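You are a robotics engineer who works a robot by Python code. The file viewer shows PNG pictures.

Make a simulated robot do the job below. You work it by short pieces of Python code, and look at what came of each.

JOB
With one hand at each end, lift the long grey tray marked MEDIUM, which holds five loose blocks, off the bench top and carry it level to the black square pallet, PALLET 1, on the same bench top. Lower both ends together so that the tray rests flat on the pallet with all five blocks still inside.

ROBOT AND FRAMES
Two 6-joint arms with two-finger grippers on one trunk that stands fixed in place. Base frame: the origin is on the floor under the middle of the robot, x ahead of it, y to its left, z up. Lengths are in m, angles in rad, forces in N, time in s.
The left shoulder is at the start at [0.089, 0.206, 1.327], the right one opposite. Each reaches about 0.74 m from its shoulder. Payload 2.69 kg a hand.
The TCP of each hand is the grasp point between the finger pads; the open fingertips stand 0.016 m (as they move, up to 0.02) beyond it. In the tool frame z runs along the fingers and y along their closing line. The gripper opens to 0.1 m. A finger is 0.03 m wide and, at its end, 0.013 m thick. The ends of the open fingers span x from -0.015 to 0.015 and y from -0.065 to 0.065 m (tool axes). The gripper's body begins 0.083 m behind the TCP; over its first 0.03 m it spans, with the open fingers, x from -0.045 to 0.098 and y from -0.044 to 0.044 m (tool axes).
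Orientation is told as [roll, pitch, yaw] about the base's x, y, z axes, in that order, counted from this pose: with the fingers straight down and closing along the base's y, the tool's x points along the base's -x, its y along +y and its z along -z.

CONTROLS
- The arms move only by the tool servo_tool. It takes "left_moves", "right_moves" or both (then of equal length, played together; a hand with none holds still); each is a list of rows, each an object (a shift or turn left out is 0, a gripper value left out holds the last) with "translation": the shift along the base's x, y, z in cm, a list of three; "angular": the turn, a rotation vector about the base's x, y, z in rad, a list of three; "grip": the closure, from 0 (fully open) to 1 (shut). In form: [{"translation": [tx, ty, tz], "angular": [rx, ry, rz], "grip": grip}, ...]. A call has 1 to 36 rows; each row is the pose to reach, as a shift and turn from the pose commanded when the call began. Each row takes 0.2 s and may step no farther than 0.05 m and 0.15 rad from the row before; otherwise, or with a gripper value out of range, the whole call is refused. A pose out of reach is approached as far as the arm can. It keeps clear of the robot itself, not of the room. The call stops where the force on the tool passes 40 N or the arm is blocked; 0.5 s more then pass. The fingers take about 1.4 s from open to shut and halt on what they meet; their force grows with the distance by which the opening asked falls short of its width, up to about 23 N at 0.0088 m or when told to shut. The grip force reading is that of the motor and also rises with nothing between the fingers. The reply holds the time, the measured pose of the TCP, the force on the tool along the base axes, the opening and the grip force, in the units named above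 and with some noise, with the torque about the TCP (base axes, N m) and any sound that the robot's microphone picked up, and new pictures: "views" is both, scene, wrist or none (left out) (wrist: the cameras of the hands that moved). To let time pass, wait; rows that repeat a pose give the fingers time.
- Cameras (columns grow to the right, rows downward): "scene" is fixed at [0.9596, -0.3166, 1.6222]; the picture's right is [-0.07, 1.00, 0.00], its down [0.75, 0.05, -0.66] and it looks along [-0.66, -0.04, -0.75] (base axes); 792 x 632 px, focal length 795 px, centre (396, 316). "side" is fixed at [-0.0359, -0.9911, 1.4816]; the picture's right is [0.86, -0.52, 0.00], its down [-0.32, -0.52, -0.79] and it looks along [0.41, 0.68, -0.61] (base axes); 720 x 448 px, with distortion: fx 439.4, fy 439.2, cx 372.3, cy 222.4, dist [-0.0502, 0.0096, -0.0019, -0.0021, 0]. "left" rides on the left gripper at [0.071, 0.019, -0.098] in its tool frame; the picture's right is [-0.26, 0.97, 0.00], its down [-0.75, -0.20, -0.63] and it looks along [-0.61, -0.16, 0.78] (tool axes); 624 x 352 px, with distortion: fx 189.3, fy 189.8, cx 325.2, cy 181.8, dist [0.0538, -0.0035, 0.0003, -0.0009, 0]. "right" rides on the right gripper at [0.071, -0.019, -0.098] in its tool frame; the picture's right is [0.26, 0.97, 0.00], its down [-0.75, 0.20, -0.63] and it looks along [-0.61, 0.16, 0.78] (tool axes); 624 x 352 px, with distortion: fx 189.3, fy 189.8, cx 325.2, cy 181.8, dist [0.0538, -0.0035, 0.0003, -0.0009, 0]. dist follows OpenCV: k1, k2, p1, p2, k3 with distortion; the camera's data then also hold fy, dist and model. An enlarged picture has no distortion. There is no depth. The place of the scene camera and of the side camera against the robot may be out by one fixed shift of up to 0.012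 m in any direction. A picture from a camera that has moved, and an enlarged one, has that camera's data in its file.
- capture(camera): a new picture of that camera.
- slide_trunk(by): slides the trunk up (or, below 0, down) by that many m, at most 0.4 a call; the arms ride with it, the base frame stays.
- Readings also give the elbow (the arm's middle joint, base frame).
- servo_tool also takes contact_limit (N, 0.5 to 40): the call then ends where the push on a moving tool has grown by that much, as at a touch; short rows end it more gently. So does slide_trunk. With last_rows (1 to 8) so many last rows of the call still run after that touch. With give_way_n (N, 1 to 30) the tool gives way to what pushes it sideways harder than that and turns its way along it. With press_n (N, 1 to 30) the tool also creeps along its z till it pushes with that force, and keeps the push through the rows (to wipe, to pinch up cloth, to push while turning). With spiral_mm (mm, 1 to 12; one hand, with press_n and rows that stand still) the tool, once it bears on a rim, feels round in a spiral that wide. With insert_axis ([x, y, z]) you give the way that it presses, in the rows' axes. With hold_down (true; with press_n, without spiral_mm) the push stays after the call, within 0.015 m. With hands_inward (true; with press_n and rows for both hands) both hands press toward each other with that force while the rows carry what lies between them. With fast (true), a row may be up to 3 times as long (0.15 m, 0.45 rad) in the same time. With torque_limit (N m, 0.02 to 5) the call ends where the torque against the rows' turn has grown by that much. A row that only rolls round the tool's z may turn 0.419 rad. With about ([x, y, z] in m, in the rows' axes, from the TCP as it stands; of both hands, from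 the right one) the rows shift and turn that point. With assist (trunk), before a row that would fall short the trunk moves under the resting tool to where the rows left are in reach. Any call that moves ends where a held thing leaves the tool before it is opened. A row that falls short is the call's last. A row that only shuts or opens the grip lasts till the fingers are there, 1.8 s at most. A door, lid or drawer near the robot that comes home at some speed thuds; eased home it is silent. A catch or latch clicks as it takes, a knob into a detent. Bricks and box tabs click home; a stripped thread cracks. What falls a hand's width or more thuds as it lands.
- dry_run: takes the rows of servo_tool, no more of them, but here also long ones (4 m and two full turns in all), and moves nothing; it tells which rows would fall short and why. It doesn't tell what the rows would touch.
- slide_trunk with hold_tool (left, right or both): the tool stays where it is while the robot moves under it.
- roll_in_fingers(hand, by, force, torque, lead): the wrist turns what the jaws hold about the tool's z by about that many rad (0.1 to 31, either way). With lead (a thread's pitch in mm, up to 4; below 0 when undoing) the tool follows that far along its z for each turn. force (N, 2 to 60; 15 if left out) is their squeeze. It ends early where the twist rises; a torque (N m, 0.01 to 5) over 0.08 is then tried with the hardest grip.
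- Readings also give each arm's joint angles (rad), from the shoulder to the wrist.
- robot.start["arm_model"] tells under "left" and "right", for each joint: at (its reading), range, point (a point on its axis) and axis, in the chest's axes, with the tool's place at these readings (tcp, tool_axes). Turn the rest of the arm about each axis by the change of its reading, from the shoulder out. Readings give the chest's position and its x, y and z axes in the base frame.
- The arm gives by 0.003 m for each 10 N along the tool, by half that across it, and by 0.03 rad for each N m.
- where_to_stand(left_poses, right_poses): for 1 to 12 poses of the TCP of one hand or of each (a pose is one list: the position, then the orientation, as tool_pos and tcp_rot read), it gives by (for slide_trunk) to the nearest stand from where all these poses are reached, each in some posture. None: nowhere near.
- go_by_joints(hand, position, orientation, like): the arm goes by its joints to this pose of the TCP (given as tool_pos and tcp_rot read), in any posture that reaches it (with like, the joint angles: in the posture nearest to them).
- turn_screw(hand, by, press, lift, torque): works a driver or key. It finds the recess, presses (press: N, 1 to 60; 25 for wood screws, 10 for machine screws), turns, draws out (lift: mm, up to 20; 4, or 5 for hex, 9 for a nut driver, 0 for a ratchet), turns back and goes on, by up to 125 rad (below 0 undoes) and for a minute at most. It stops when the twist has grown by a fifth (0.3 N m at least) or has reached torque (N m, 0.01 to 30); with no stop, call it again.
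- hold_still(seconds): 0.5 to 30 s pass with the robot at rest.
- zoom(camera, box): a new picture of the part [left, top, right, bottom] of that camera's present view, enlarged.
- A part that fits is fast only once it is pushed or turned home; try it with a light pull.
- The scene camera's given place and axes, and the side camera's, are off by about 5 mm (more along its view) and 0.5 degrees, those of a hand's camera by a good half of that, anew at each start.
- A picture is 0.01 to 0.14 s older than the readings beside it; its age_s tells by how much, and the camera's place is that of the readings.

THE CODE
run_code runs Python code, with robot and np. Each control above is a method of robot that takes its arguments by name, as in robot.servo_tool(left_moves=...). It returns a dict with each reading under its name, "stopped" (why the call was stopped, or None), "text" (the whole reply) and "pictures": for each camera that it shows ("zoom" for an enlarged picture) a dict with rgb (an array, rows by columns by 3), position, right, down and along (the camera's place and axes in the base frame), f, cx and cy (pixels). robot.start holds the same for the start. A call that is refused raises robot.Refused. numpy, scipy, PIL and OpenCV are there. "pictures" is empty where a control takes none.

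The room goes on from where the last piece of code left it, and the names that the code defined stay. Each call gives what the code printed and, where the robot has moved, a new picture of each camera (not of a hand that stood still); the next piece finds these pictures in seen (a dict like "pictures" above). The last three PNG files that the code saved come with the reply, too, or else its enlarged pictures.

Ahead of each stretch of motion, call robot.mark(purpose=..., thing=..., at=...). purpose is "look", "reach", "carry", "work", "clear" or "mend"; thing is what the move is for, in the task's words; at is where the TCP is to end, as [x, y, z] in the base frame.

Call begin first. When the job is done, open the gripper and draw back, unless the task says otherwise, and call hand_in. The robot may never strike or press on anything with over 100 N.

Request:
begin()

```text
The code runs in /workdir/runs/start0.
time: 0.0
left_tool_pos: [0.5099, -0.0969, 1.1864]
left_tcp_rot: [0.0, -0.001, 0.001]
left_ft_force: [-0.6, -0.1, -0.7]
left_moment: [-0.01, -0.02, 0.02]
left_finger_gap: 0.1
left_gripper_force: 0.0
left_joint angles: [1.662, -0.152, 0.0, 0.403, -2.813, 1.902, -2.557]
left_elbow: [0.3441, 0.0731, 1.3374]
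right_tool_pos: [0.2862, -0.3494, 1.133]
right_tcp_rot: [0.0, -0.003, 0.0]
right_ft_force: [0.7, 0.2, -0.2]
right_moment: [0.0, -0.01, -0.02]
right_finger_gap: 0.1
right_gripper_force: 0.1
right_joint angles: [0.058, 1.66, 0.0, 2.115, -1.466, 1.573, -2.583]
right_elbow: [0.1021, -0.4965, 1.3361]
trunk travel left (down, up): [-0.865, 0.075]
chest position: [-0.0, 0.0001, 1.3075]
chest axes: [[1.0, 0.0002, -0.0001], [-0.0002, 1.0, 0.0002], [0.0001, -0.0002, 1.0]]
at 0 s; pictures: scene, right, left, side
```

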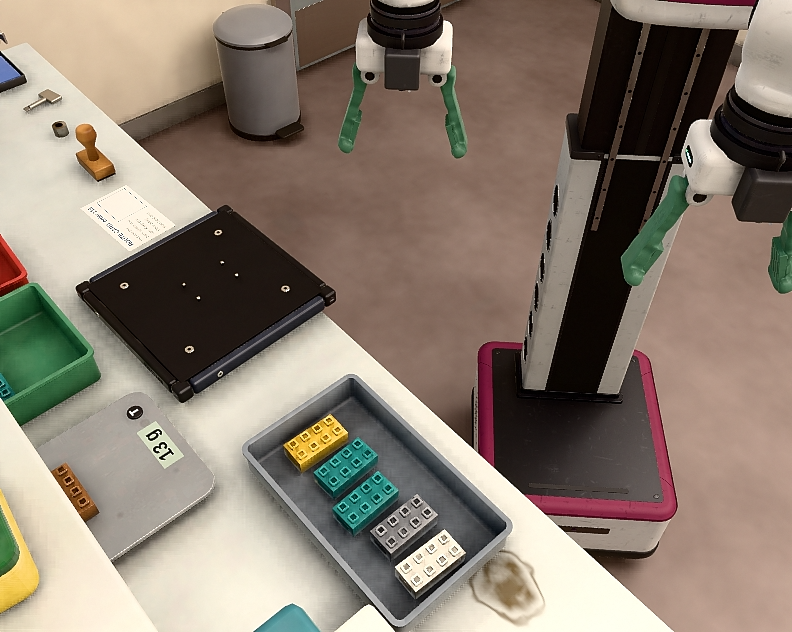

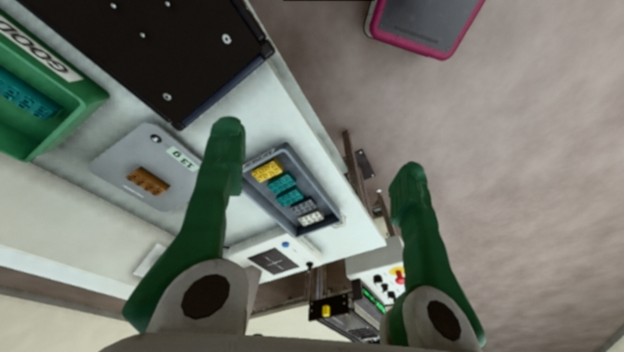

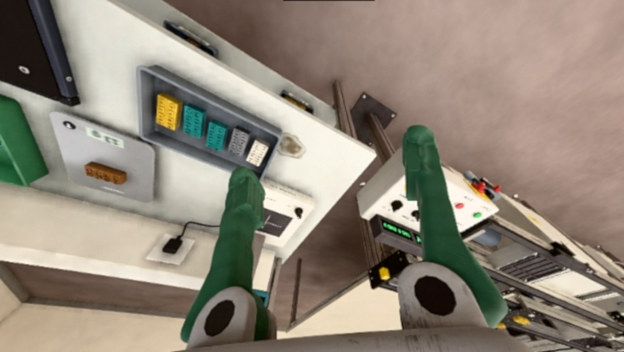

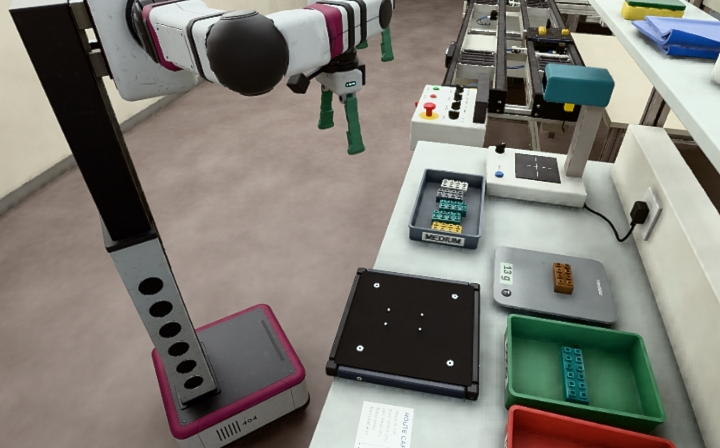

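```python
import numpy as np, cv2
from PIL import Image
S=robot.start
print(S.keys())
for k,p in S['pictures'].items():
    print(k,{a:(b if a!='rgb' else b.shape) for a,b in p.items()})
print(S['arm_model'])
z1=robot.zoom(camera='scene',box=[220,350,540,632])
z2=robot.zoom(camera='side',box=[390,150,510,270])
z3=robot.zoom(camera='scene',box=[60,180,360,420])
for z in (z1,z2,z3):
    print({a:(b if a!='rgb' else b.shape) for a,b in z['pictures']['zoom'].items()})
```

```text
dict_keys(['stopped', 'text', 'time', 'left_tool_pos', 'left_tcp_rot', 'left_ft_force', 'left_moment', 'left_finger_gap', 'left_gripper_force', 'left_joint angles', 'left_elbow', 'right_tool_pos', 'right_tcp_rot', 'right_ft_force', 'right_moment', 'right_finger_gap', 'right_gripper_force', 'right_joint angles', 'right_elbow', 'trunk travel left (down, up)', 'chest position', 'chest axes', 'pictures', 'arm_model'])
scene {'position': array([ 0.9596, -0.3166,  1.6222]), 'right': array([-0.068 ,  0.9977,  0.    ]), 'down': array([ 0.7478,  0.0509, -0.662 ]), 'along': array([-0.6604, -0.045 , -0.7495]), 'f': 795.1, 'cx': 396.0, 'cy': 316.0, 'age_s': 0.12, 'rgb': (632, 792, 3)}
right {'position': array([ 0.2142, -0.3674,  1.2319]), 'right': array([-2.581e-01,  9.661e-01,  3.000e-04]), 'down': array([0.751 , 0.2004, 0.6292]), 'along': array([ 0.6078,  0.1626, -0.7772]), 'f': 189.3, 'cx': 325.2, 'cy': 181.8, 'fy': 189.8, 'dist': array([ 0.0538, -0.0035,  0.0003, -0.0009,  0.    ]), 'model': 'radial', 'age_s': 0.113, 'rgb': (352, 624, 3)}
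left {'position': array([ 0.4391, -0.0786,  1.2819]), 'right': array([ 2.577e-01,  9.662e-01, -5.000e-04]), 'down': array([ 0.7508, -0.1999,  0.6294]), 'along': array([ 0.6081, -0.1626, -0.7771]), 'f': 189.3, 'cx': 325.2, 'cy': 181.8, 'fy': 189.8, 'dist': array([ 0.0538, -0.0035,  0.0003, -0.0009,  0.    ]), 'model': 'radial', 'age_s': 0.127, 'rgb': (352, 624, 3)}
side {'position': array([-0.0359, -0.9911,  1.4816]), 'right': array([ 0.8568, -0.5156,  0.    ]), 'down': array([-0.3153, -0.5239, -0.7913]), 'along': array([ 0.408 ,  0.678 , -0.6115]), 'f': 439.4, 'cx': 372.3, 'cy': 222.4, 'fy': 439.2, 'dist': array([-0.0502,  0.0096, -0.0019, -0.0021,  0.    ]), 'model': 'radial', 'age_s': 0.116, 'rgb': (448, 720, 3)}
{'left': {'at': [1.66225, -0.15219, 0.0, 0.40265, -2.81365, 1.90276, -2.55621], 'range': [[-1.15192, 2.96706], [-0.40143, 2.56563], [0.0, 0.0], [0.03491, 2.51327], [-2.86234, 2.86234], [-2.00713, 2.00713], [-3.00197, 3.00197]], 'point': [[0.0698, 0.1483, 0.0], [0.0887, 0.2064, 0.0198], [0.166, 0.1683, 0.0155], [0.3439, 0.0713, 0.0315], [0.4152, 0.0347, 0.0314], [0.51, -0.0962, 0.0837], [0.51, -0.0963, 0.0287]], 'axis': [[0.0, -0.9554, -0.2953], [-0.0914, -0.2941, 0.9514], [0.0, 0.0, 0.0], [-0.435, -0.8476, -0.3038], [-0.7883, 0.5216, -0.3264], [0.552, 0.8339, -0.0006], [-0.0001, 0.0009, 1.0]], 'slides': [False, False, False, False, False, False, False], 'tcp': [0.51, -0.0964, -0.1213], 'tool_axes': [[-1.0, -0.0007, -0.0001], [-0.0007, 1.0, -0.0009], [0.0001, -0.0009, -1.0]]}, 'right': {'at': [0.05847, 1.65998, 0.0, 2.11482, -1.46555, 1.57237, -2.58309], 'range': [[-1.15192, 2.96706], [-0.40143, 2.56563], [0.0, 0.0], [0.03491, 2.51327], [-2.86234, 2.86234], [-2.00713, 2.00713], [-3.00197, 3.00197]], 'point': [[0.0698, -0.1477, 0.0001], [0.0709, -0.2119, 0.0001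], [0.072, -0.2979, 0.0079], [0.1019, -0.4979, 0.0275], [0.1803, -0.4812, 0.0305], [0.2858, -0.3481, 0.0307], [0.2858, -0.3481, -0.0243]], 'axis': [[0.0, -0.9553, 0.2957], [-0.9983, -0.0173, -0.0559], [0.0, 0.0, 0.0], [-0.0572, 0.0888, 0.9944], [0.8478, 0.5303, 0.0014], [-0.5303, 0.8478, -0.0006], [0.0002, -0.0005, -1.0]], 'slides': [False, False, False, False, False, False, False], 'tcp': [0.2858, -0.3482, -0.1743], 'tool_axes': [[-1.0, -0.0003, -0.0002], [-0.0003, 1.0, -0.0005], [0.0002, -0.0005, -1.0]]}}
{'position': array([ 0.9596, -0.3166,  1.6222]), 'right': array([-0.068 ,  0.9977,  0.    ]), 'down': array([ 0.7478,  0.0509, -0.662 ]), 'along': array([-0.6604, -0.045 , -0.7495]), 'f': 1782.0, 'cx': 431.9, 'cy': -76.2, 'age_s': 0.12, 'rgb': (632, 792, 3)}
{'position': array([-0.0359, -0.9911,  1.4816]), 'right': array([ 0.8568, -0.5156,  0.    ]), 'down': array([-0.3153, -0.5239, -0.7913]), 'along': array([ 0.408 ,  0.678 , -0.6115]), 'f': 1634.5, 'cx': 68.8, 'cy': 270.9, 'age_s': 0.116, 'rgb': (450, 720, 3)}
{'position': array([ 0.9596, -0.3166,  1.6222]), 'right': array([-0.068 ,  0.9977,  0.    ]), 'down': array([ 0.7478,  0.0509, -0.662 ]), 'along': array([-0.6604, -0.045 , -0.7495]), 'f': 2093.8, 'cx': 885.8, 'cy': 358.1, 'age_s': 0.12, 'rgb': (632, 792, 3)}
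at 0 s; pictures: 002_zoom.png, 003_zoom.png, 004_zoom.png
```

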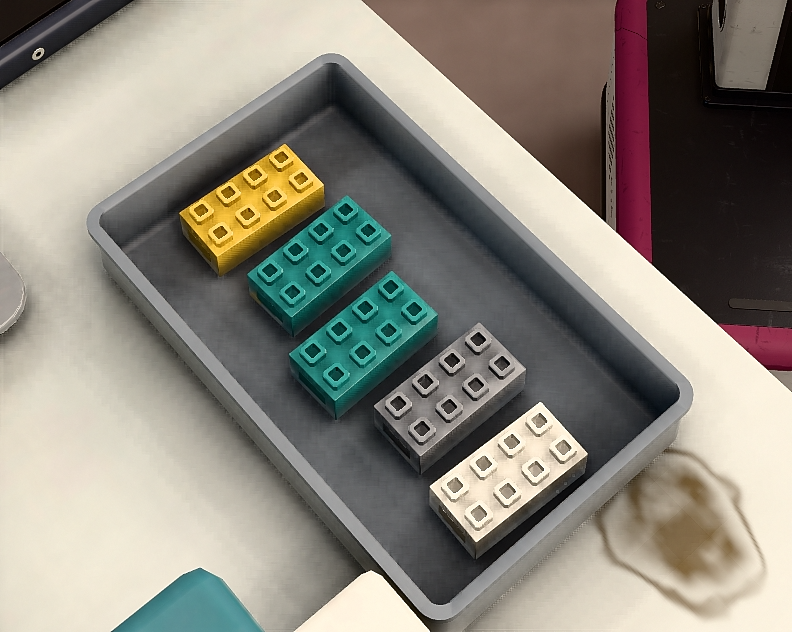

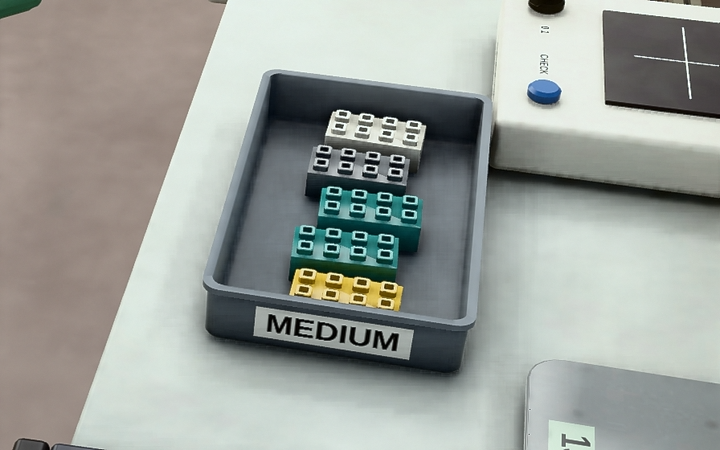

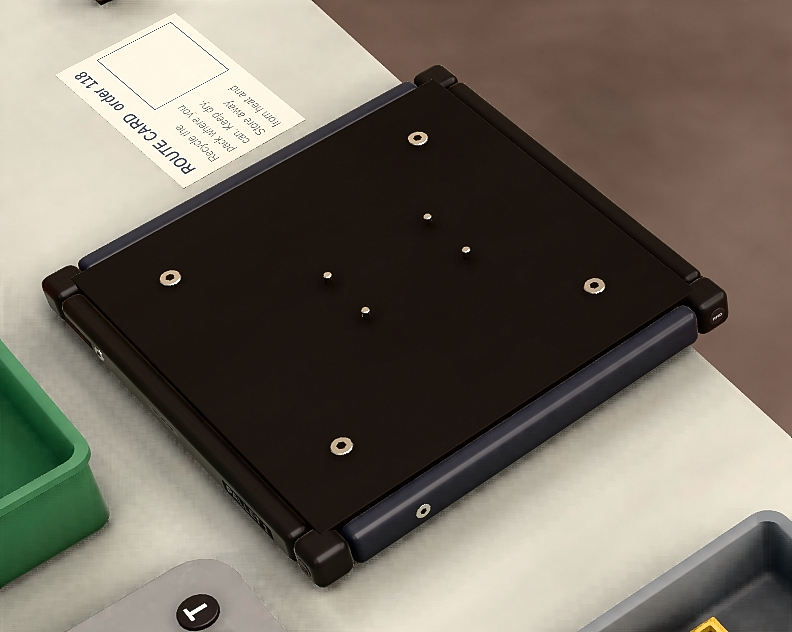

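```python
z4=robot.zoom(camera='scene',box=[165,235,265,315])
z5=robot.zoom(camera='side',box=[315,255,495,410])
z6=robot.zoom(camera='side',box=[365,290,445,345])
for z in (z4,z5,z6):
    print({a:(b if a!='rgb' else b.shape) for a,b in z['pictures']['zoom'].items()})
```

```text
{'position': array([ 0.9596, -0.3166,  1.6222]), 'right': array([-0.068 ,  0.9977,  0.    ]), 'down': array([ 0.7478,  0.0509, -0.662 ]), 'along': array([-0.6604, -0.045 , -0.7495]), 'f': 6281.5, 'cx': 1825.9, 'cy': 639.9, 'age_s': 0.12, 'rgb': (632, 792, 3)}
{'position': array([-0.0359, -0.9911,  1.4816]), 'right': array([ 0.8568, -0.5156,  0.    ]), 'down': array([-0.3153, -0.5239, -0.7913]), 'along': array([ 0.408 ,  0.678 , -0.6115]), 'f': 1249.3, 'cx': 264.5, 'cy': -93.0, 'age_s': 0.116, 'rgb': (450, 720, 3)}
{'position': array([-0.0359, -0.9911,  1.4816]), 'right': array([ 0.8568, -0.5156,  0.    ]), 'down': array([-0.3153, -0.5239, -0.7913]), 'along': array([ 0.408 ,  0.678 , -0.6115]), 'f': 3544.9, 'cx': 93.8, 'cy': -547.2, 'age_s': 0.116, 'rgb': (450, 720, 3)}
at 0 s; pictures: 005_zoom.png, 006_zoom.png, 007_zoom.png
```

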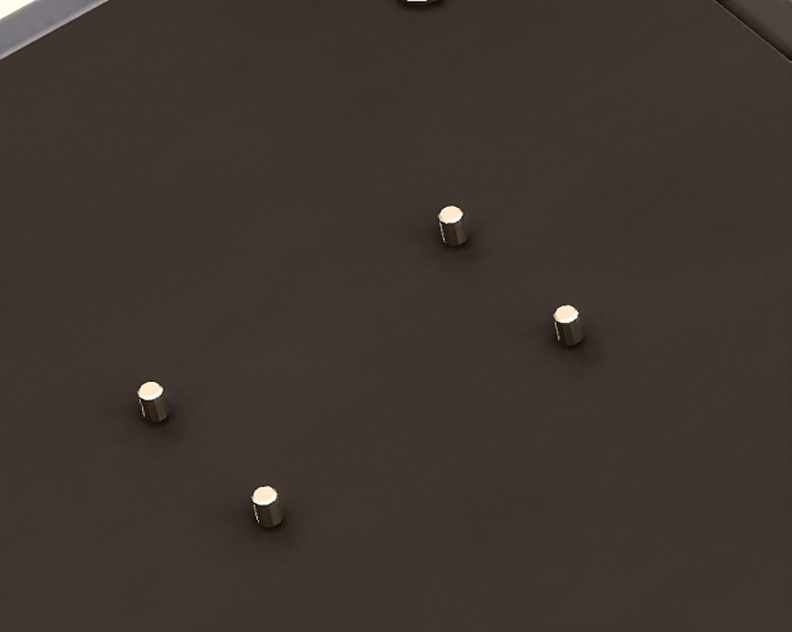

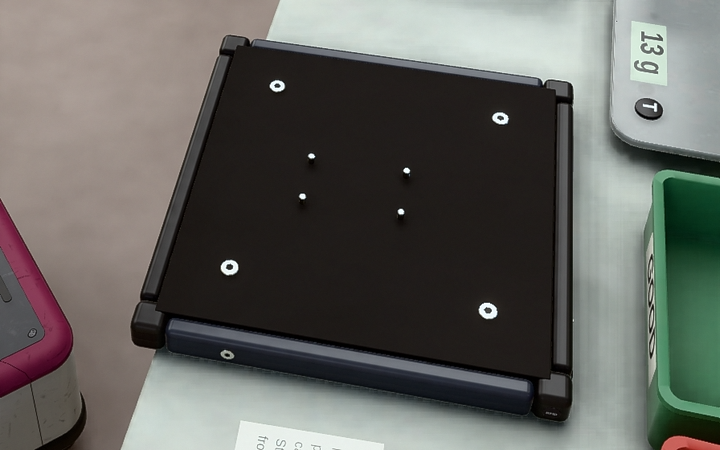

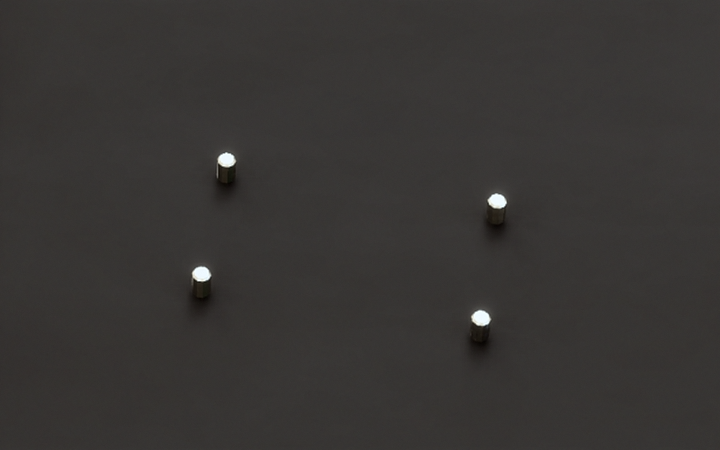

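```python
def ray(p,u,v):
    fy=p.get('fy',p['f'])
    if 'dist' in p:
        K=np.array([[p['f'],0,p['cx']],[0,fy,p['cy']],[0,0,1]])
        x,y=cv2.undistortPointsIter(np.array([[[u,v]]],float),K,np.array(p['dist'],float),None,None,(3,100,1e-9))[0,0]
    else:
        x,y=(u-p['cx'])/p['f'],(v-p['cy'])/fy
    d=x*np.array(p['right'])+y*np.array(p['down'])+np.array(p['along'])
    return np.array(p['position']),d/np.linalg.norm(d)
def tri(*obs):
    A=np.zeros((3,3));b=np.zeros(3);R=[ray(*o) for o in obs]
    for o,d in R:
        M=np.eye(3)-np.outer(d,d);A+=M;b+=M@o
    X=np.linalg.solve(A,b)
    return X,[float(np.linalg.norm(np.cross(X-o,d))) for o,d in R]
def onz(p,u,v,z):
    o,d=ray(p,u,v);return o+d*(z-o[2])/d[2]
def proj(p,X):
    X=np.atleast_2d(X)-np.array(p['position'])
    c=np.stack([X@p['right'],X@p['down'],X@p['along']],1)
    K=np.array([[p['f'],0,p['cx']],[0,p.get('fy',p['f']),p['cy']],[0,0,1]])
    return cv2.projectPoints(c,np.zeros(3),np.zeros(3),K,np.array(p.get('dist',np.zeros(5)),float))[0][:,0]
np.set_printoptions(precision=4,suppress=True)
Z=lambda z:z['pictures']['zoom']
P={}
for n,a,b in [('trayRnear',(331,58),(207,284)),('trayRfar',(92,222),(472,326)),('trayLfar',(441,614),(488,98)),('trayLnear',(688,394),(268,73))]:
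    P[n]=tri((Z(z1),*a),(Z(z2),*b));print(n,P[n])
for n,a,b in [('s1',(417,138),(229,267)),('s2',(170,278),(488,311)),('s3',(341,445),(500,118)),('s4',(594,286),(277,86))]:
    P[n]=tri((Z(z3),*a),(Z(z5),*b));print(n,P[n])
for n,a,b in [('p1',(451,214),(201,274)),('p2',(150,390),(481,318)),('p3',(265,495),(497,201)),('p4',(566,314),(226,160))]:
    P[n]=tri((Z(z4),*a),(Z(z6),*b));print(n,P[n])
for n,a,b in [('c1',(435,73),(147,312)),('c2',(60,280),(556,386)),('c3',(323,545),(560,87)),('c4',(709,291),(234,42))]:
    P[n]=tri((Z(z3),*a),(Z(z5),*b));print(n,P[n])
for n,a,b in [('card1',(305,119),(240,421)),('card2',(185,188),(384,444))]:
    P[n]=tri((Z(z3),*a),(Z(z5),*b));print(n,P[n])
z7=robot.zoom(camera='left',box=[120,50,320,210])
z8=robot.zoom(camera='right',box=[220,130,360,280])
z9=robot.zoom(camera='side',box=[400,50,640,260])
```

```text
trayRnear (array([ 0.4147, -0.4022,  0.9005]), [0.0035690893866153583, 0.0035690893866154516])
trayRfar (array([ 0.5199, -0.5061,  0.8995]), [0.0013663864178702152, 0.0013663864178703267])
trayLfar (array([ 0.6925, -0.3302,  0.9003]), [0.0011452700471948148, 0.0011452700471949063])
trayLnear (array([ 0.5872, -0.2269,  0.8984]), [0.002676450688490805, 0.002676450688490787])
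s1 (array([ 0.1733, -0.6105,  0.8865]), [0.0035338741255008846, 0.003533874125500871])
s2 (array([ 0.281 , -0.7083,  0.8864]), [0.003327233888251122, 0.0033272338882511026])
s3 (array([ 0.3781, -0.6007,  0.8863]), [0.003213805808554671, 0.003213805808554787])
s4 (array([ 0.2708, -0.5028,  0.8855]), [0.0032086049128297735, 0.003208604912829667])
p1 (array([ 0.2339, -0.5916,  0.8904]), [0.003104758548830613, 0.003104758548830567])
p2 (array([ 0.2775, -0.6312,  0.8906]), [0.003100638544915342, 0.00310063854491494])
p3 (array([ 0.2988, -0.6075,  0.8904]), [0.003023399912059082, 0.003023399912059002])
p4 (array([ 0.2553, -0.5681,  0.8902]), [0.0031140367382806304, 0.0031140367382805467])
c1 (array([ 0.1206, -0.6124,  0.8853]), [0.0037594187706385925, 0.003759418770638821])
c2 (array([ 0.2841, -0.7616,  0.8846]), [0.003968852169018151, 0.003968852169018054])
c3 (array([ 0.4319, -0.5968,  0.8829]), [0.0025879767063954283, 0.0025879767063954028])
c4 (array([ 0.2683, -0.4482,  0.8823]), [0.002015146367677224, 0.0020151463676771125])
card1 (array([ 0.1384, -0.6828,  0.8637]), [0.003676573384658842, 0.00367657338465892])
card2 (array([ 0.1959, -0.7319,  0.8637]), [0.0032055294183814275, 0.003205529418381372])
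at 0 s; pictures: 008_zoom.png, 009_zoom.png, 010_zoom.png
```

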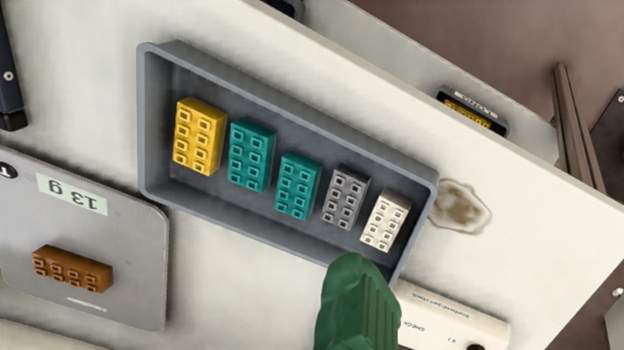

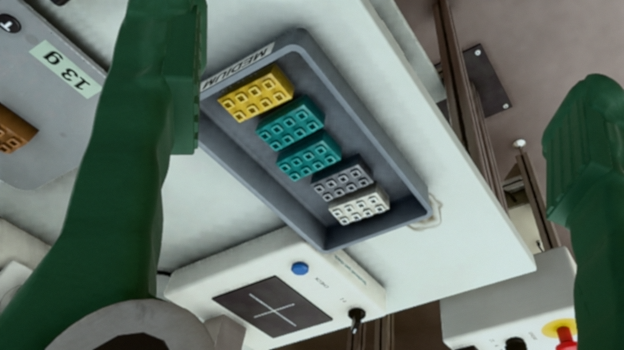

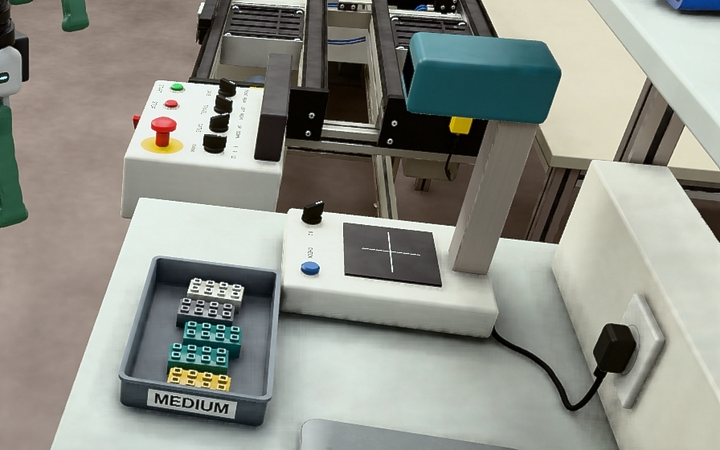

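```python
from scipy.spatial.transform import Rotation as Rot
from scipy.optimize import least_squares, minimize
AM=S['arm_model']
def rodr(a,t):
    K=np.array([[0,-a[2],a[1]],[a[2],0,-a[0]],[-a[1],a[0],0]])
    return np.eye(3)+np.sin(t)*K+(1-np.cos(t))*K@K
MD={h:dict(at=np.array(AM[h]['at']),rng=np.array(AM[h]['range']),pt=np.array(AM[h]['point']),ax=np.array([np.array(a)/(np.linalg.norm(a) or 1) for a in AM[h]['axis']]),tcp=np.array(AM[h]['tcp']),R=np.array(AM[h]['tool_axes']).T) for h in AM}
def fk(h,q):
    m=MD[h];R=np.eye(3);t=np.zeros(3);pts=[];axs=[]
    for i in range(7):
        pts.append(R@m['pt'][i]+t);axs.append(R@m['ax'][i])
        if i==2: continue
        Ri=rodr(m['ax'][i],q[i]-m['at'][i]);ti=m['pt'][i]-Ri@m['pt'][i]
        t=R@ti+t;R=R@Ri
    return R@m['tcp']+t,R@m['R'],np.array(pts),np.array(axs)
R0=np.diag([-1.,1,-1])
def rpy(R): return Rot.from_matrix(R@R0.T).as_euler('xyz')
def Rof(e): return Rot.from_euler('xyz',e).as_matrix()@R0
rs=np.random.RandomState(0)
pc=np.array([0.2664,-0.5996])
b=[tuple(x) for x in MD['left']['rng']]
for tilt in (0,30,45,60,75,90):
    best=[]
    for k in range(25):
        q0=rs.uniform(MD['left']['rng'][:,0],MD['left']['rng'][:,1])
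        r=minimize(lambda q:np.linalg.norm(fk('left',q)[0][:2]-pc),q0,bounds=b,constraints=[{'type':'ineq','fun':lambda q:-fk('left',q)[1][2,2]-np.cos(np.radians(tilt+0.5))}],method='SLSQP')
        if r.success: best.append((r.fun,r.x))
    best.sort(key=lambda x:x[0]);d,q=best[0];p,R,pts,_=fk('left',q)
    print(tilt,round(d,3),q,p,R[:,2],'elbow',pts[3],'wrist',pts[5])
print(robot.where_to_stand(left_poses=[[0.64,-0.278,0.885,0,0,-0.777]])['text'])
print(robot.where_to_stand(left_poses=[[0.357,-0.511,0.91,0,0,-0.777]])['text'])
```

```text
0 0.353 [ 2.541  -0.4014  0.      0.0349 -2.1892  2.0071 -2.8813] [ 0.2493 -0.2466  0.0483] [ 0.0018 -0.0086 -1.    ] elbow [ 0.182  -0.0332  0.1664] wrist [ 0.2489 -0.2448  0.2533]
30 0.255 [ 2.6029 -0.4014  0.      0.0349 -2.0247  1.5187  2.2482] [ 0.2462 -0.3458  0.095 ] [ 0.1035 -0.4969 -0.8616] elbow [ 0.1686 -0.0351  0.1727] wrist [ 0.225  -0.2439  0.2716]
45 0.214 [ 2.6247 -0.4014  0.      0.0349 -1.9757  1.2658  0.7097] [ 0.2485 -0.3863  0.1336] [ 0.1561 -0.696  -0.7009] elbow [ 0.1638 -0.0357  0.1747] wrist [ 0.2165 -0.2436  0.2772]
60 0.183 [ 2.6462 -0.4014  0.      0.0447 -1.9541  1.0132  0.8277] [ 0.2499 -0.417   0.1812] [ 0.2138 -0.8437 -0.4924] elbow [ 0.1591 -0.0363  0.1766] wrist [ 0.2061 -0.244   0.2821]
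75 0.165 [ 2.6599 -0.4014  0.      0.0849 -2.0115  0.7683 -0.2616] [ 0.25   -0.4359  0.2331] [ 0.2823 -0.9261 -0.2504] elbow [ 0.156  -0.0366  0.1777] wrist [ 0.1922 -0.246   0.2844]
90 0.157 [ 2.6793 -0.4014  0.      0.1362 -2.2151  0.5438 -0.0104] [ 0.2487 -0.4432  0.2825] [ 0.3557 -0.9346  0.0087] elbow [ 0.1516 -0.0371  0.1793] wrist [ 0.1759 -0.2516  0.2807]
by: None
by: None
at 0 s; pictures: scene, side
```

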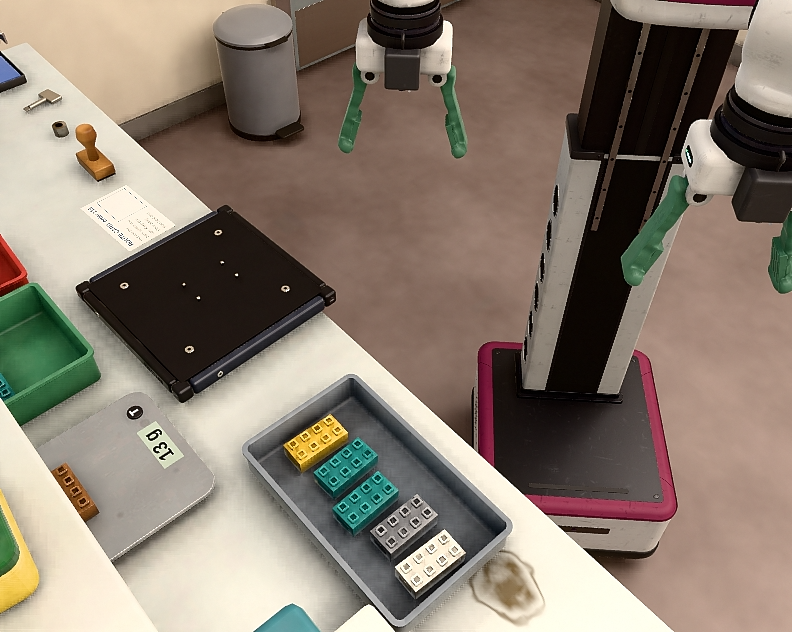

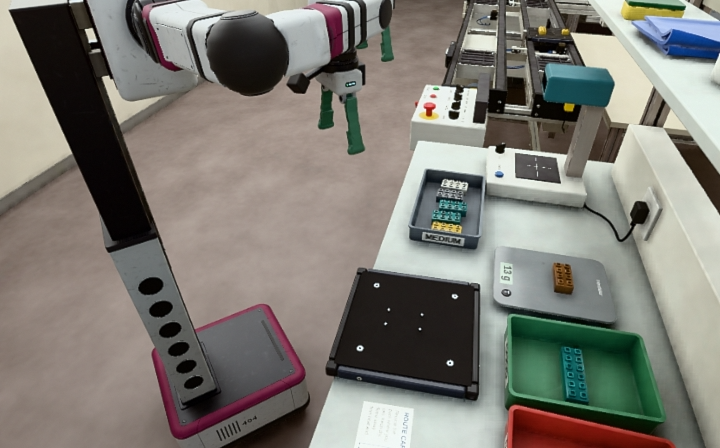

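```python
za=robot.zoom(camera='scene',box=[320,40,490,175])
zb=robot.zoom(camera='side',box=[290,60,410,165])
zc=robot.zoom(camera='scene',box=[600,140,792,310])
```

```text
at 0 s; pictures: 014_zoom.png, 015_zoom.png, 016_zoom.png
```

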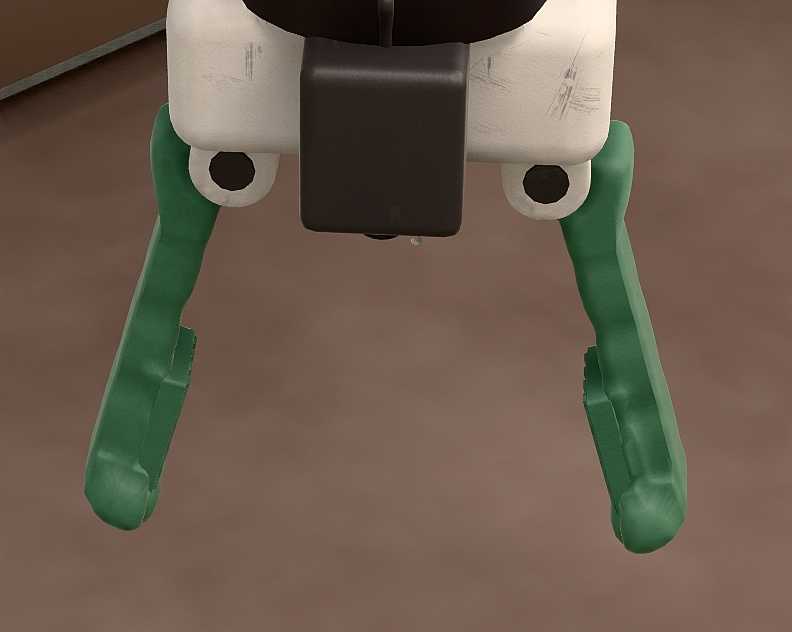

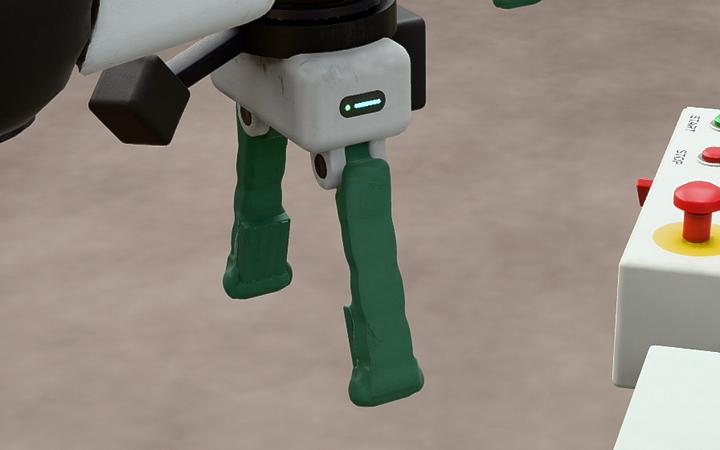

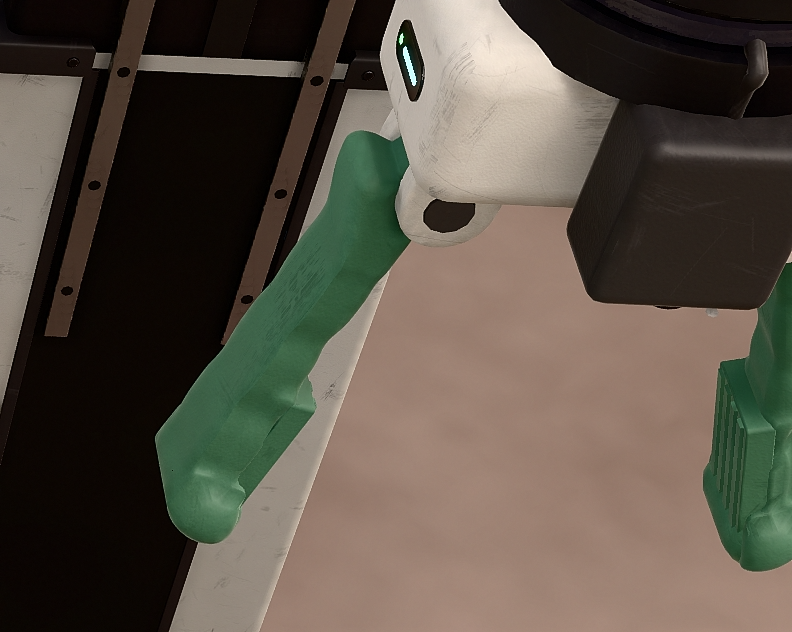

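```python
zd=robot.zoom(camera='scene',box=[380,500,530,632])
ze=robot.zoom(camera='scene',box=[235,365,385,485])
zf=robot.zoom(camera='side',box=[402,205,488,258])
```

```text
at 0 s; pictures: 017_zoom.png, 018_zoom.png, 019_zoom.png
```

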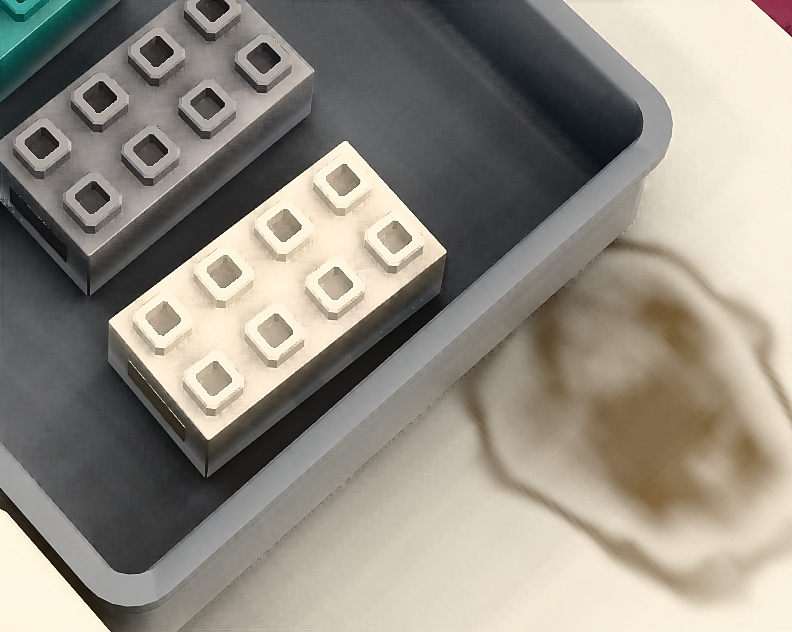

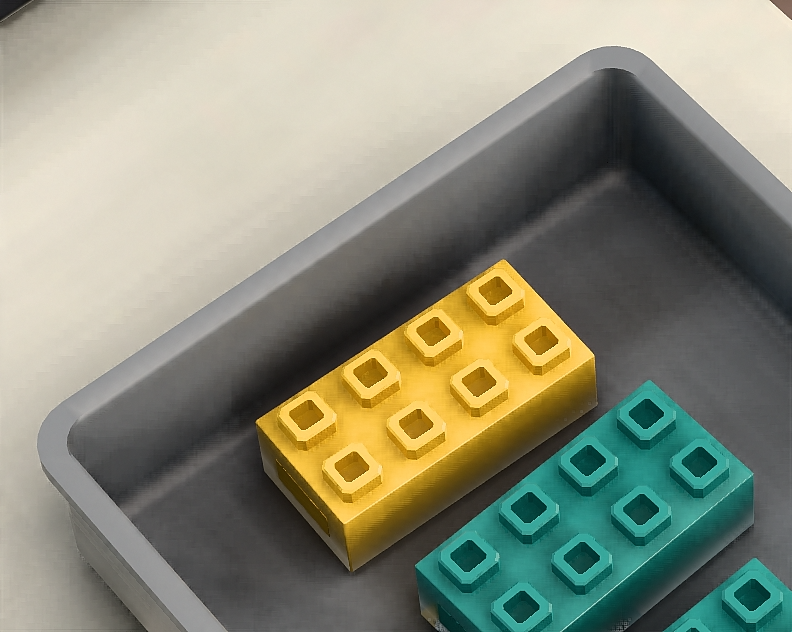

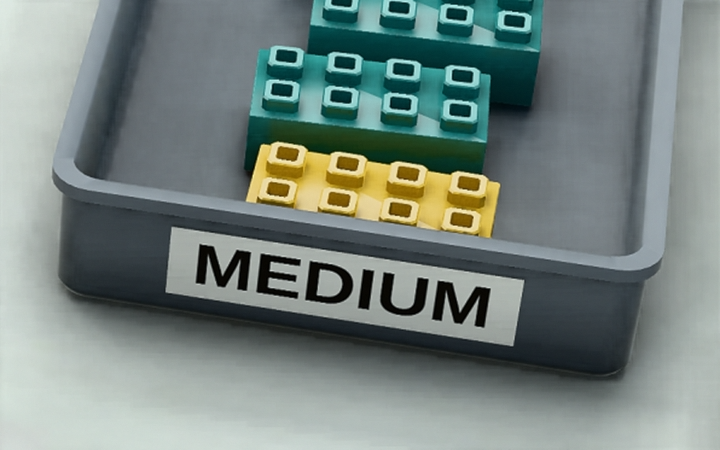

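```python
zg=robot.zoom(camera='right',box=[95,0,285,135])
zh=robot.zoom(camera='left',box=[0,40,200,195])
zi=robot.zoom(camera='left',box=[130,60,290,185])
```

```text
at 0 s; pictures: 020_zoom.png, 021_zoom.png, 022_zoom.png
```

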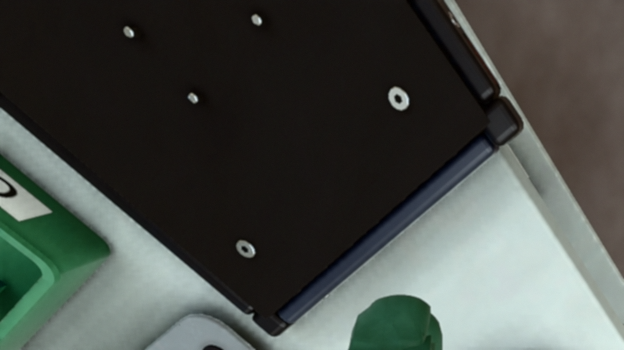

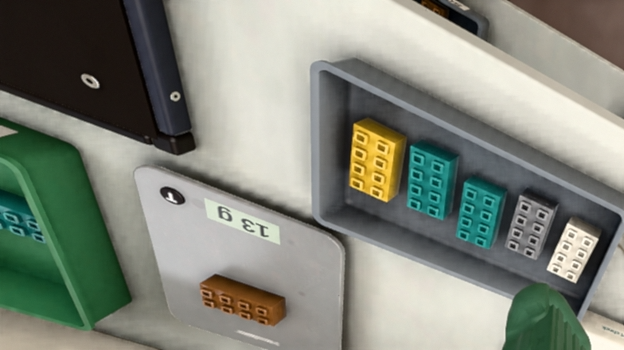

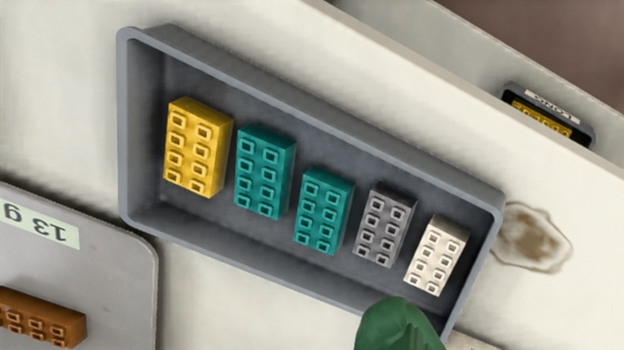

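```python
OB={
's1':[('scene',z3,417,138),('side',z5,229,267)],
's2':[('scene',z3,170,278),('side',z5,488,311)],
's3':[('scene',z3,341,445),('side',z5,500,118),('right',zg,245,248),('left',zh,90,80)],
's4':[('scene',z3,594,286),('side',z5,277,86),('right',zg,398,98)],
'p1':[('scene',z4,451,214),('side',z6,201,274)],
'p2':[('scene',z4,150,390),('side',z6,481,318),('right',zg,128,32)],
'p3':[('scene',z4,265,495),('side',z6,497,201),('right',zg,193,98)],
'p4':[('scene',z4,566,314),('side',z6,226,160),('right',zg,256,20)],
'ss':[('scene',z3,423,511),('left',zh,175,96)],
'T':[('scene',z3,198,610),('side',z5,649,108),('left',zh,172,196)],
'white':[('scene',zd,278.3,280.5),('side',z2,376,125.5),('left',zi,433,260),('right',z8,359,210)],
'yellow':[('scene',ze,424.1,378.3),('side',zf,372.1,185.3),('left',zi,187.9,155.4),('right',z8,252,98)],
'fa':[('scene',za,121,482),('side',zb,386,384)],
'fb':[('scene',za,647,505),('side',zb,258,280)],
}
cams=['scene','side','left','right']
def adj(p,c):
    R=Rot.from_rotvec(c[3:]).as_matrix();q=dict(p)
    q['position']=np.array(p['position'])+c[:3]
    for k in('right','down','along'):q[k]=R@np.array(p[k])
    return q
names=list(OB)
X0=np.array([tri(*[(Z(z),u,v) for c,z,u,v in OB[n]])[0] for n in names])
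rt=np.array(S['right_tool_pos'])
def res(x):
    C=x[:24].reshape(4,6);X=x[24:].reshape(-1,3);r=[]
    for n,Xi in zip(names,X):
        for c,z,u,v in OB[n]:
            o,d=ray(adj(Z(z),C[cams.index(c)]),u,v)
            r+=list(np.cross(Xi-o,d)/(0.0015 if n in('fa','fb') else 0.0004 if c in('scene','side') else 0.001))
    for i in range(4):
        r+=list(C[i,:3]/(0.007 if i<2 else 0.002))+list(C[i,3:]/(0.007 if i<2 else 0.004))
    r+=list(((X[-1]+X[-2])/2-(rt+[0,0,-0.0095]))/0.0015)
    r+=list((X[:4,2]-X[:4,2].mean())/0.0003)+[(X[10,2]-X[11,2])/0.0004]
    return np.array(r)
sol=least_squares(res,np.r_[np.zeros(24),X0.ravel()],x_scale=0.01)
CC=dict(zip(cams,sol.x[:24].reshape(4,6)));XX=dict(zip(names,sol.x[24:].reshape(-1,3)))
print(sol.cost);print(CC)
for n in names:print(n,XX[n])
A=lambda c,z:adj(Z(z),CC[c])
for n,a,b in [('Rnear',(ze,612,57),(zf,66,175)),('Rfar',(ze,53,445),(zf,649,261)),('Lfar',(zd,130,590),(z2,487,98)),('Lnear',(zd,657,125),(z2,268,73))]:
    P[n]=tri((A('scene',a[0]),*a[1:]),(A('side',b[0]),*b[1:]));print(n,P[n])
for n,a,b in [('card1',(305,119),(240,421)),('card2',(185,188),(384,444)),('c1',(435,73),(147,312)),('c2',(60,280),(556,386)),('c3',(323,545),(560,87)),('c4',(709,291),(234,42))]:
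    P[n]=tri((A('scene',z3),*a),(A('side',z5),*b));print(n,P[n])
```

```text
9.887803459827703
{'scene': array([ 0.0021,  0.0042,  0.0005,  0.0038,  0.0018, -0.0004]), 'side': array([-0.0002, -0.0039, -0.0037,  0.0061, -0.0025,  0.0005]), 'left': array([-0.0005, -0.0005,  0.0012, -0.0011, -0.0009, -0.0035]), 'right': array([ 0.0023,  0.0008, -0.001 ,  0.0005, -0.0005,  0.002 ])}
s1 [ 0.1734 -0.6065  0.8841]
s2 [ 0.2812 -0.7049  0.884 ]
s3 [ 0.3789 -0.5967  0.8841]
s4 [ 0.2715 -0.4982  0.8839]
p1 [ 0.2343 -0.5876  0.8882]
p2 [ 0.2778 -0.6275  0.8884]
p3 [ 0.2993 -0.6036  0.8883]
p4 [ 0.2558 -0.5639  0.8882]
ss [ 0.4046 -0.5555  0.8725]
T [ 0.47   -0.6373  0.8807]
white [ 0.6235 -0.2988  0.8873]
yellow [ 0.4933 -0.4292  0.8875]
fa [ 0.2852 -0.4079  1.1239]
fb [ 0.285  -0.2913  1.1231]
Rnear (array([ 0.4171, -0.3974,  0.9004]), [0.000350357859350576, 0.0003503578593505804])
Rfar (array([ 0.5223, -0.5   ,  0.8997]), [0.0007925469844972173, 0.0007925469844972899])
Lfar (array([ 0.6941, -0.3256,  0.901 ]), [0.0012320354167510256, 0.0012320354167512822])
Lnear (array([ 0.5896, -0.2221,  0.8992]), [0.0005947945291112115, 0.0005947945291112381])
card1 (array([ 0.1382, -0.6792,  0.8611]), [0.00030822666609007246, 0.0003082266660901656])
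card2 (array([ 0.1958, -0.7285,  0.8611]), [0.00013287325815387587, 0.00013287325815379602])
c1 (array([ 0.1205, -0.6084,  0.8829]), [0.0004510893009410461, 0.0004510893009411136])
c2 (array([ 0.2841, -0.7585,  0.882 ]), [0.0007172248811471238, 0.0007172248811470628])
c3 (array([ 0.4328, -0.5928,  0.881 ]), [0.0005427382837819606, 0.0005427382837819121])
c4 (array([ 0.2692, -0.4433,  0.8809]), [0.0009757759184866159, 0.0009757759184865491])
at 0 s; pictures: none, as the robot has not moved
```

```python
ZR=0.900;ZB=0.861
cs=np.array([P[n][0] for n in('Rnear','Rfar','Lfar','Lnear')])
TC=cs.mean(0);TC[2]=ZR
u=(cs[2]+cs[3]-cs[0]-cs[1]);u[2]=0;u/=np.linalg.norm(u);v=np.array([u[1],-u[0],0])
print(TC,u,v,np.degrees(np.arctan2(u[1],u[0])))
uv=lambda X:np.array([(X-TC)@u,(X-TC)@v,X[2]])
for n,z,pts,zz in [('Lend inner',zd,[(200,520),(600,170)],ZR),('Lend outer',zd,[(200,572),(620,194)],ZR),('near inner',zd,[(530,0),(620,86)],ZR),('near outer',zd,[(565,0),(650,80)],ZR),('far inner',zd,[(0,447),(100,558)],ZR),('far outer',zd,[(0,493),(80,580)],ZR),
  ('Rend outer',ze,[(100,378),(560,67)],ZR),('Rend inner',ze,[(80,420),(595,73)],ZR),('white top',zd,[(108,321),(346,141),(447,250),(209,439)],0.883),('yellow top',ze,[(256,422),(504,259),(595,355),(344,524)],0.883),
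  ('bench edge',z1,[(366,0),(791,393)],ZB),('bench edge',z3,[(316,0),(400,76),(700,352),(791,437)],ZB),('plate',z3,[(440,80),(75,284),(318,533),(697,290)],0.883),
  ('blocks',z1,[(250,194),(318,250),(364,329),(450,384),(508,466)],0.8874)]:
    print(n,[uv(onz(A('scene',z),*p,zz)) for p in pts])
print('tray foot',[uv(onz(A('side',zf),*p,ZB)) for p in [(85,298),(600,376)]])
for n in('s1','s2','s3','s4','p1','p2','p3','p4'):print(n,uv(XX[n]))
for n,o in [('dev corner',[(A('scene',z1),370,572),(A('side',z2),497,122)]),('teal',[(A('scene',z1),202,571),(A('side',z9),418,58)]),('blue',[(A('right',z8),300,268),(A('side',z2),544,89)])]:
    X,e=tri(*o);print(n,X,uv(X),e)
```

```text
[ 0.5558 -0.3613  0.9   ] [0.7016 0.7126 0.    ] [ 0.7126 -0.7016  0.    ] 45.44546834769945
Lend inner [array([0.1213, 0.0531, 0.9   ]), array([ 0.1222, -0.0565,  0.9   ])]
Lend outer [array([0.1286, 0.0598, 0.9   ]), array([ 0.1285, -0.0557,  0.9   ])]
near inner [array([ 0.0859, -0.0734,  0.9   ]), array([ 0.1121, -0.0732,  0.9   ])]
near outer [array([ 0.0908, -0.0789,  0.9   ]), array([ 0.1152, -0.0789,  0.9   ])]
far inner [array([0.0851, 0.0725, 0.9   ]), array([0.1141, 0.0723, 0.9   ])]
far outer [array([0.092 , 0.0784, 0.9   ]), array([0.1147, 0.0779, 0.9   ])]
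Rend outer [array([-0.1289,  0.0566,  0.9   ]), array([-0.1286, -0.0631,  0.9   ])]
Rend inner [array([-0.1234,  0.0653,  0.9   ]), array([-0.1224, -0.0678,  0.9   ])]
white top [array([0.0742, 0.0349, 0.883 ]), array([ 0.0778, -0.0286,  0.883 ]), array([ 0.109 , -0.0274,  0.883 ]), array([0.1058, 0.0361, 0.883 ])]
yellow top [array([-0.1094,  0.034 ,  0.883 ]), array([-0.1073, -0.0296,  0.883 ]), array([-0.0758, -0.0288,  0.883 ]), array([-0.0781,  0.0349,  0.883 ])]
bench edge [array([-0.1653, -0.1307,  0.861 ]), array([ 0.1441, -0.1272,  0.861 ])]
bench edge [array([-0.6034, -0.1321,  0.861 ]), array([-0.5157, -0.132 ,  0.861 ]), array([-0.2461, -0.1298,  0.861 ]), array([-0.1756, -0.1288,  0.861 ])]
plate [array([-0.4747, -0.1351,  0.883 ]), array([-0.4654,  0.0818,  0.883 ]), array([-0.2567,  0.073 ,  0.883 ]), array([-0.2624, -0.1426,  0.883 ])]
blocks [array([-0.093 ,  0.0032,  0.8874]), array([-0.0469, -0.0018,  0.8874]), array([-0.0006,  0.0087,  0.8874]), array([ 0.0459, -0.0025,  0.8874]), array([0.0914, 0.0045, 0.8874])]
tray foot [array([-0.1234, -0.0666,  0.861 ]), array([-0.1236,  0.0675,  0.861 ])]
s1 [-0.443  -0.1004  0.8841]
s2 [-0.4375  0.0454  0.884 ]
s3 [-0.2918  0.0391  0.8841]
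s4 [-0.297  -0.1065  0.8839]
p1 [-0.3868 -0.0703  0.8882]
p2 [-0.3847 -0.0113  0.8884]
p3 [-0.3526 -0.0127  0.8883]
p4 [-0.3548 -0.0716  0.8882]
dev corner [ 0.6788 -0.3538  0.9014] [0.0916 0.0825 0.9014] [0.0002974171461851907, 0.00029741714618502715]
teal [ 0.7824 -0.383   1.1587] [0.1435 0.1767 1.1587] [0.0004406732220863028, 0.00044067322208652597]
blue [ 0.7217 -0.3503  0.9121] [0.1242 0.1105 0.9121] [0.0004265581650086453, 0.0004265581650088714]
at 0 s; pictures: none, as the robot has not moved
```

```python
import time
pc=np.mean([XX[n] for n in('p1','p2','p3','p4')],0)[:2];palc=np.mean([XX[n] for n in('s1','s2','s3','s4')],0)[:2]
print(pc,palc)
H0=1.3075
for q1 in (2.0,2.3,2.6):
  for m in (0.0,0.02,0.05,0.1):
    bb=[list(x) for x in MD['left']['rng']]
    for i in (0,1,3,4,5,6): bb[i][0]+=m;bb[i][1]-=m
    bb[0]=[q1,q1];bb[6]=[-2.6,-2.6]
    r=minimize(lambda q:np.linalg.norm(fk('left',q)[0][:2]-pc),[q1,-0.3,0,0.15,-2,1,-2.6],bounds=bb,constraints=[{'type':'eq','fun':lambda q:-fk('left',q)[1][2,2]-0.5}],method='SLSQP')
    p,R,pts,_=fk('left',r.x)
    t=time.time();w=robot.where_to_stand(left_poses=[[p[0],p[1],0.935,*rpy(R)]])
    print(q1,m,round(r.fun,3),r.x,p,'need by',round(0.935-p[2]-H0,3),w['text'],round(time.time()-t,1))
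```

```text
[ 0.2668 -0.5956] [ 0.2763 -0.6016]
2.0 0.0 0.229 [ 2.     -0.4014  0.      0.5742 -2.0614  1.2199 -2.6   ] [ 0.3188 -0.373   0.1153] need by -0.488 by: None 0.1
2.0 0.02 0.236 [ 2.     -0.3814  0.      0.5909 -2.0514  1.2431 -2.6   ] [ 0.3214 -0.3658  0.1227] need by -0.495 by: None 0.1
2.0 0.05 0.248 [ 2.     -0.3514  0.      0.6138 -2.0365  1.2759 -2.6   ] [ 0.3256 -0.355   0.1333] need by -0.506 by: None 0.1
2.0 0.1 0.267 [ 2.     -0.3014  0.      0.6542 -2.0129  1.3294 -2.6   ] [ 0.3316 -0.3363  0.1505] need by -0.523 by: None 0.1
2.3 0.0 0.195 [ 2.3    -0.4014  0.      0.3539 -2.0252  1.1084 -2.6   ] [ 0.2842 -0.4013  0.1533] need by -0.526 by: None 0.1
2.3 0.02 0.202 [ 2.3    -0.3814  0.      0.3661 -2.0163  1.1313 -2.6   ] [ 0.2861 -0.3949  0.1617] need by -0.534 by: None 0.1
2.3 0.05 0.212 [ 2.3    -0.3514  0.      0.3843 -2.0034  1.1653 -2.6   ] [ 0.289  -0.385   0.1739] need by -0.546 by: None 0.1
2.3 0.1 0.229 [ 2.3    -0.3014  0.      0.4142 -1.9832  1.2206 -2.6   ] [ 0.2936 -0.3678  0.1936] need by -0.566 by: None 0.1
2.6 0.0 0.181 [ 2.6    -0.4014  0.      0.0852 -1.9649  1.0284 -2.6   ] [ 0.2547 -0.4154  0.1766] need by -0.549 by: None 0.1
2.6 0.02 0.186 [ 2.6    -0.3814  0.      0.0946 -1.9604  1.0508 -2.6   ] [ 0.2557 -0.4098  0.1857] need by -0.558 by: None 0.1
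2.6 0.05 0.195 [ 2.6    -0.3514  0.      0.108  -1.9535  1.0841 -2.6   ] [ 0.2571 -0.401   0.199 ] need by -0.572 by: None 0.1
2.6 0.1 0.21 [ 2.6    -0.3014  0.      0.1349 -1.9466  1.1408 -2.6   ] [ 0.2587 -0.3853  0.2208] need by -0.593 by: None 0.1
at 0 s; pictures: scene, side
```

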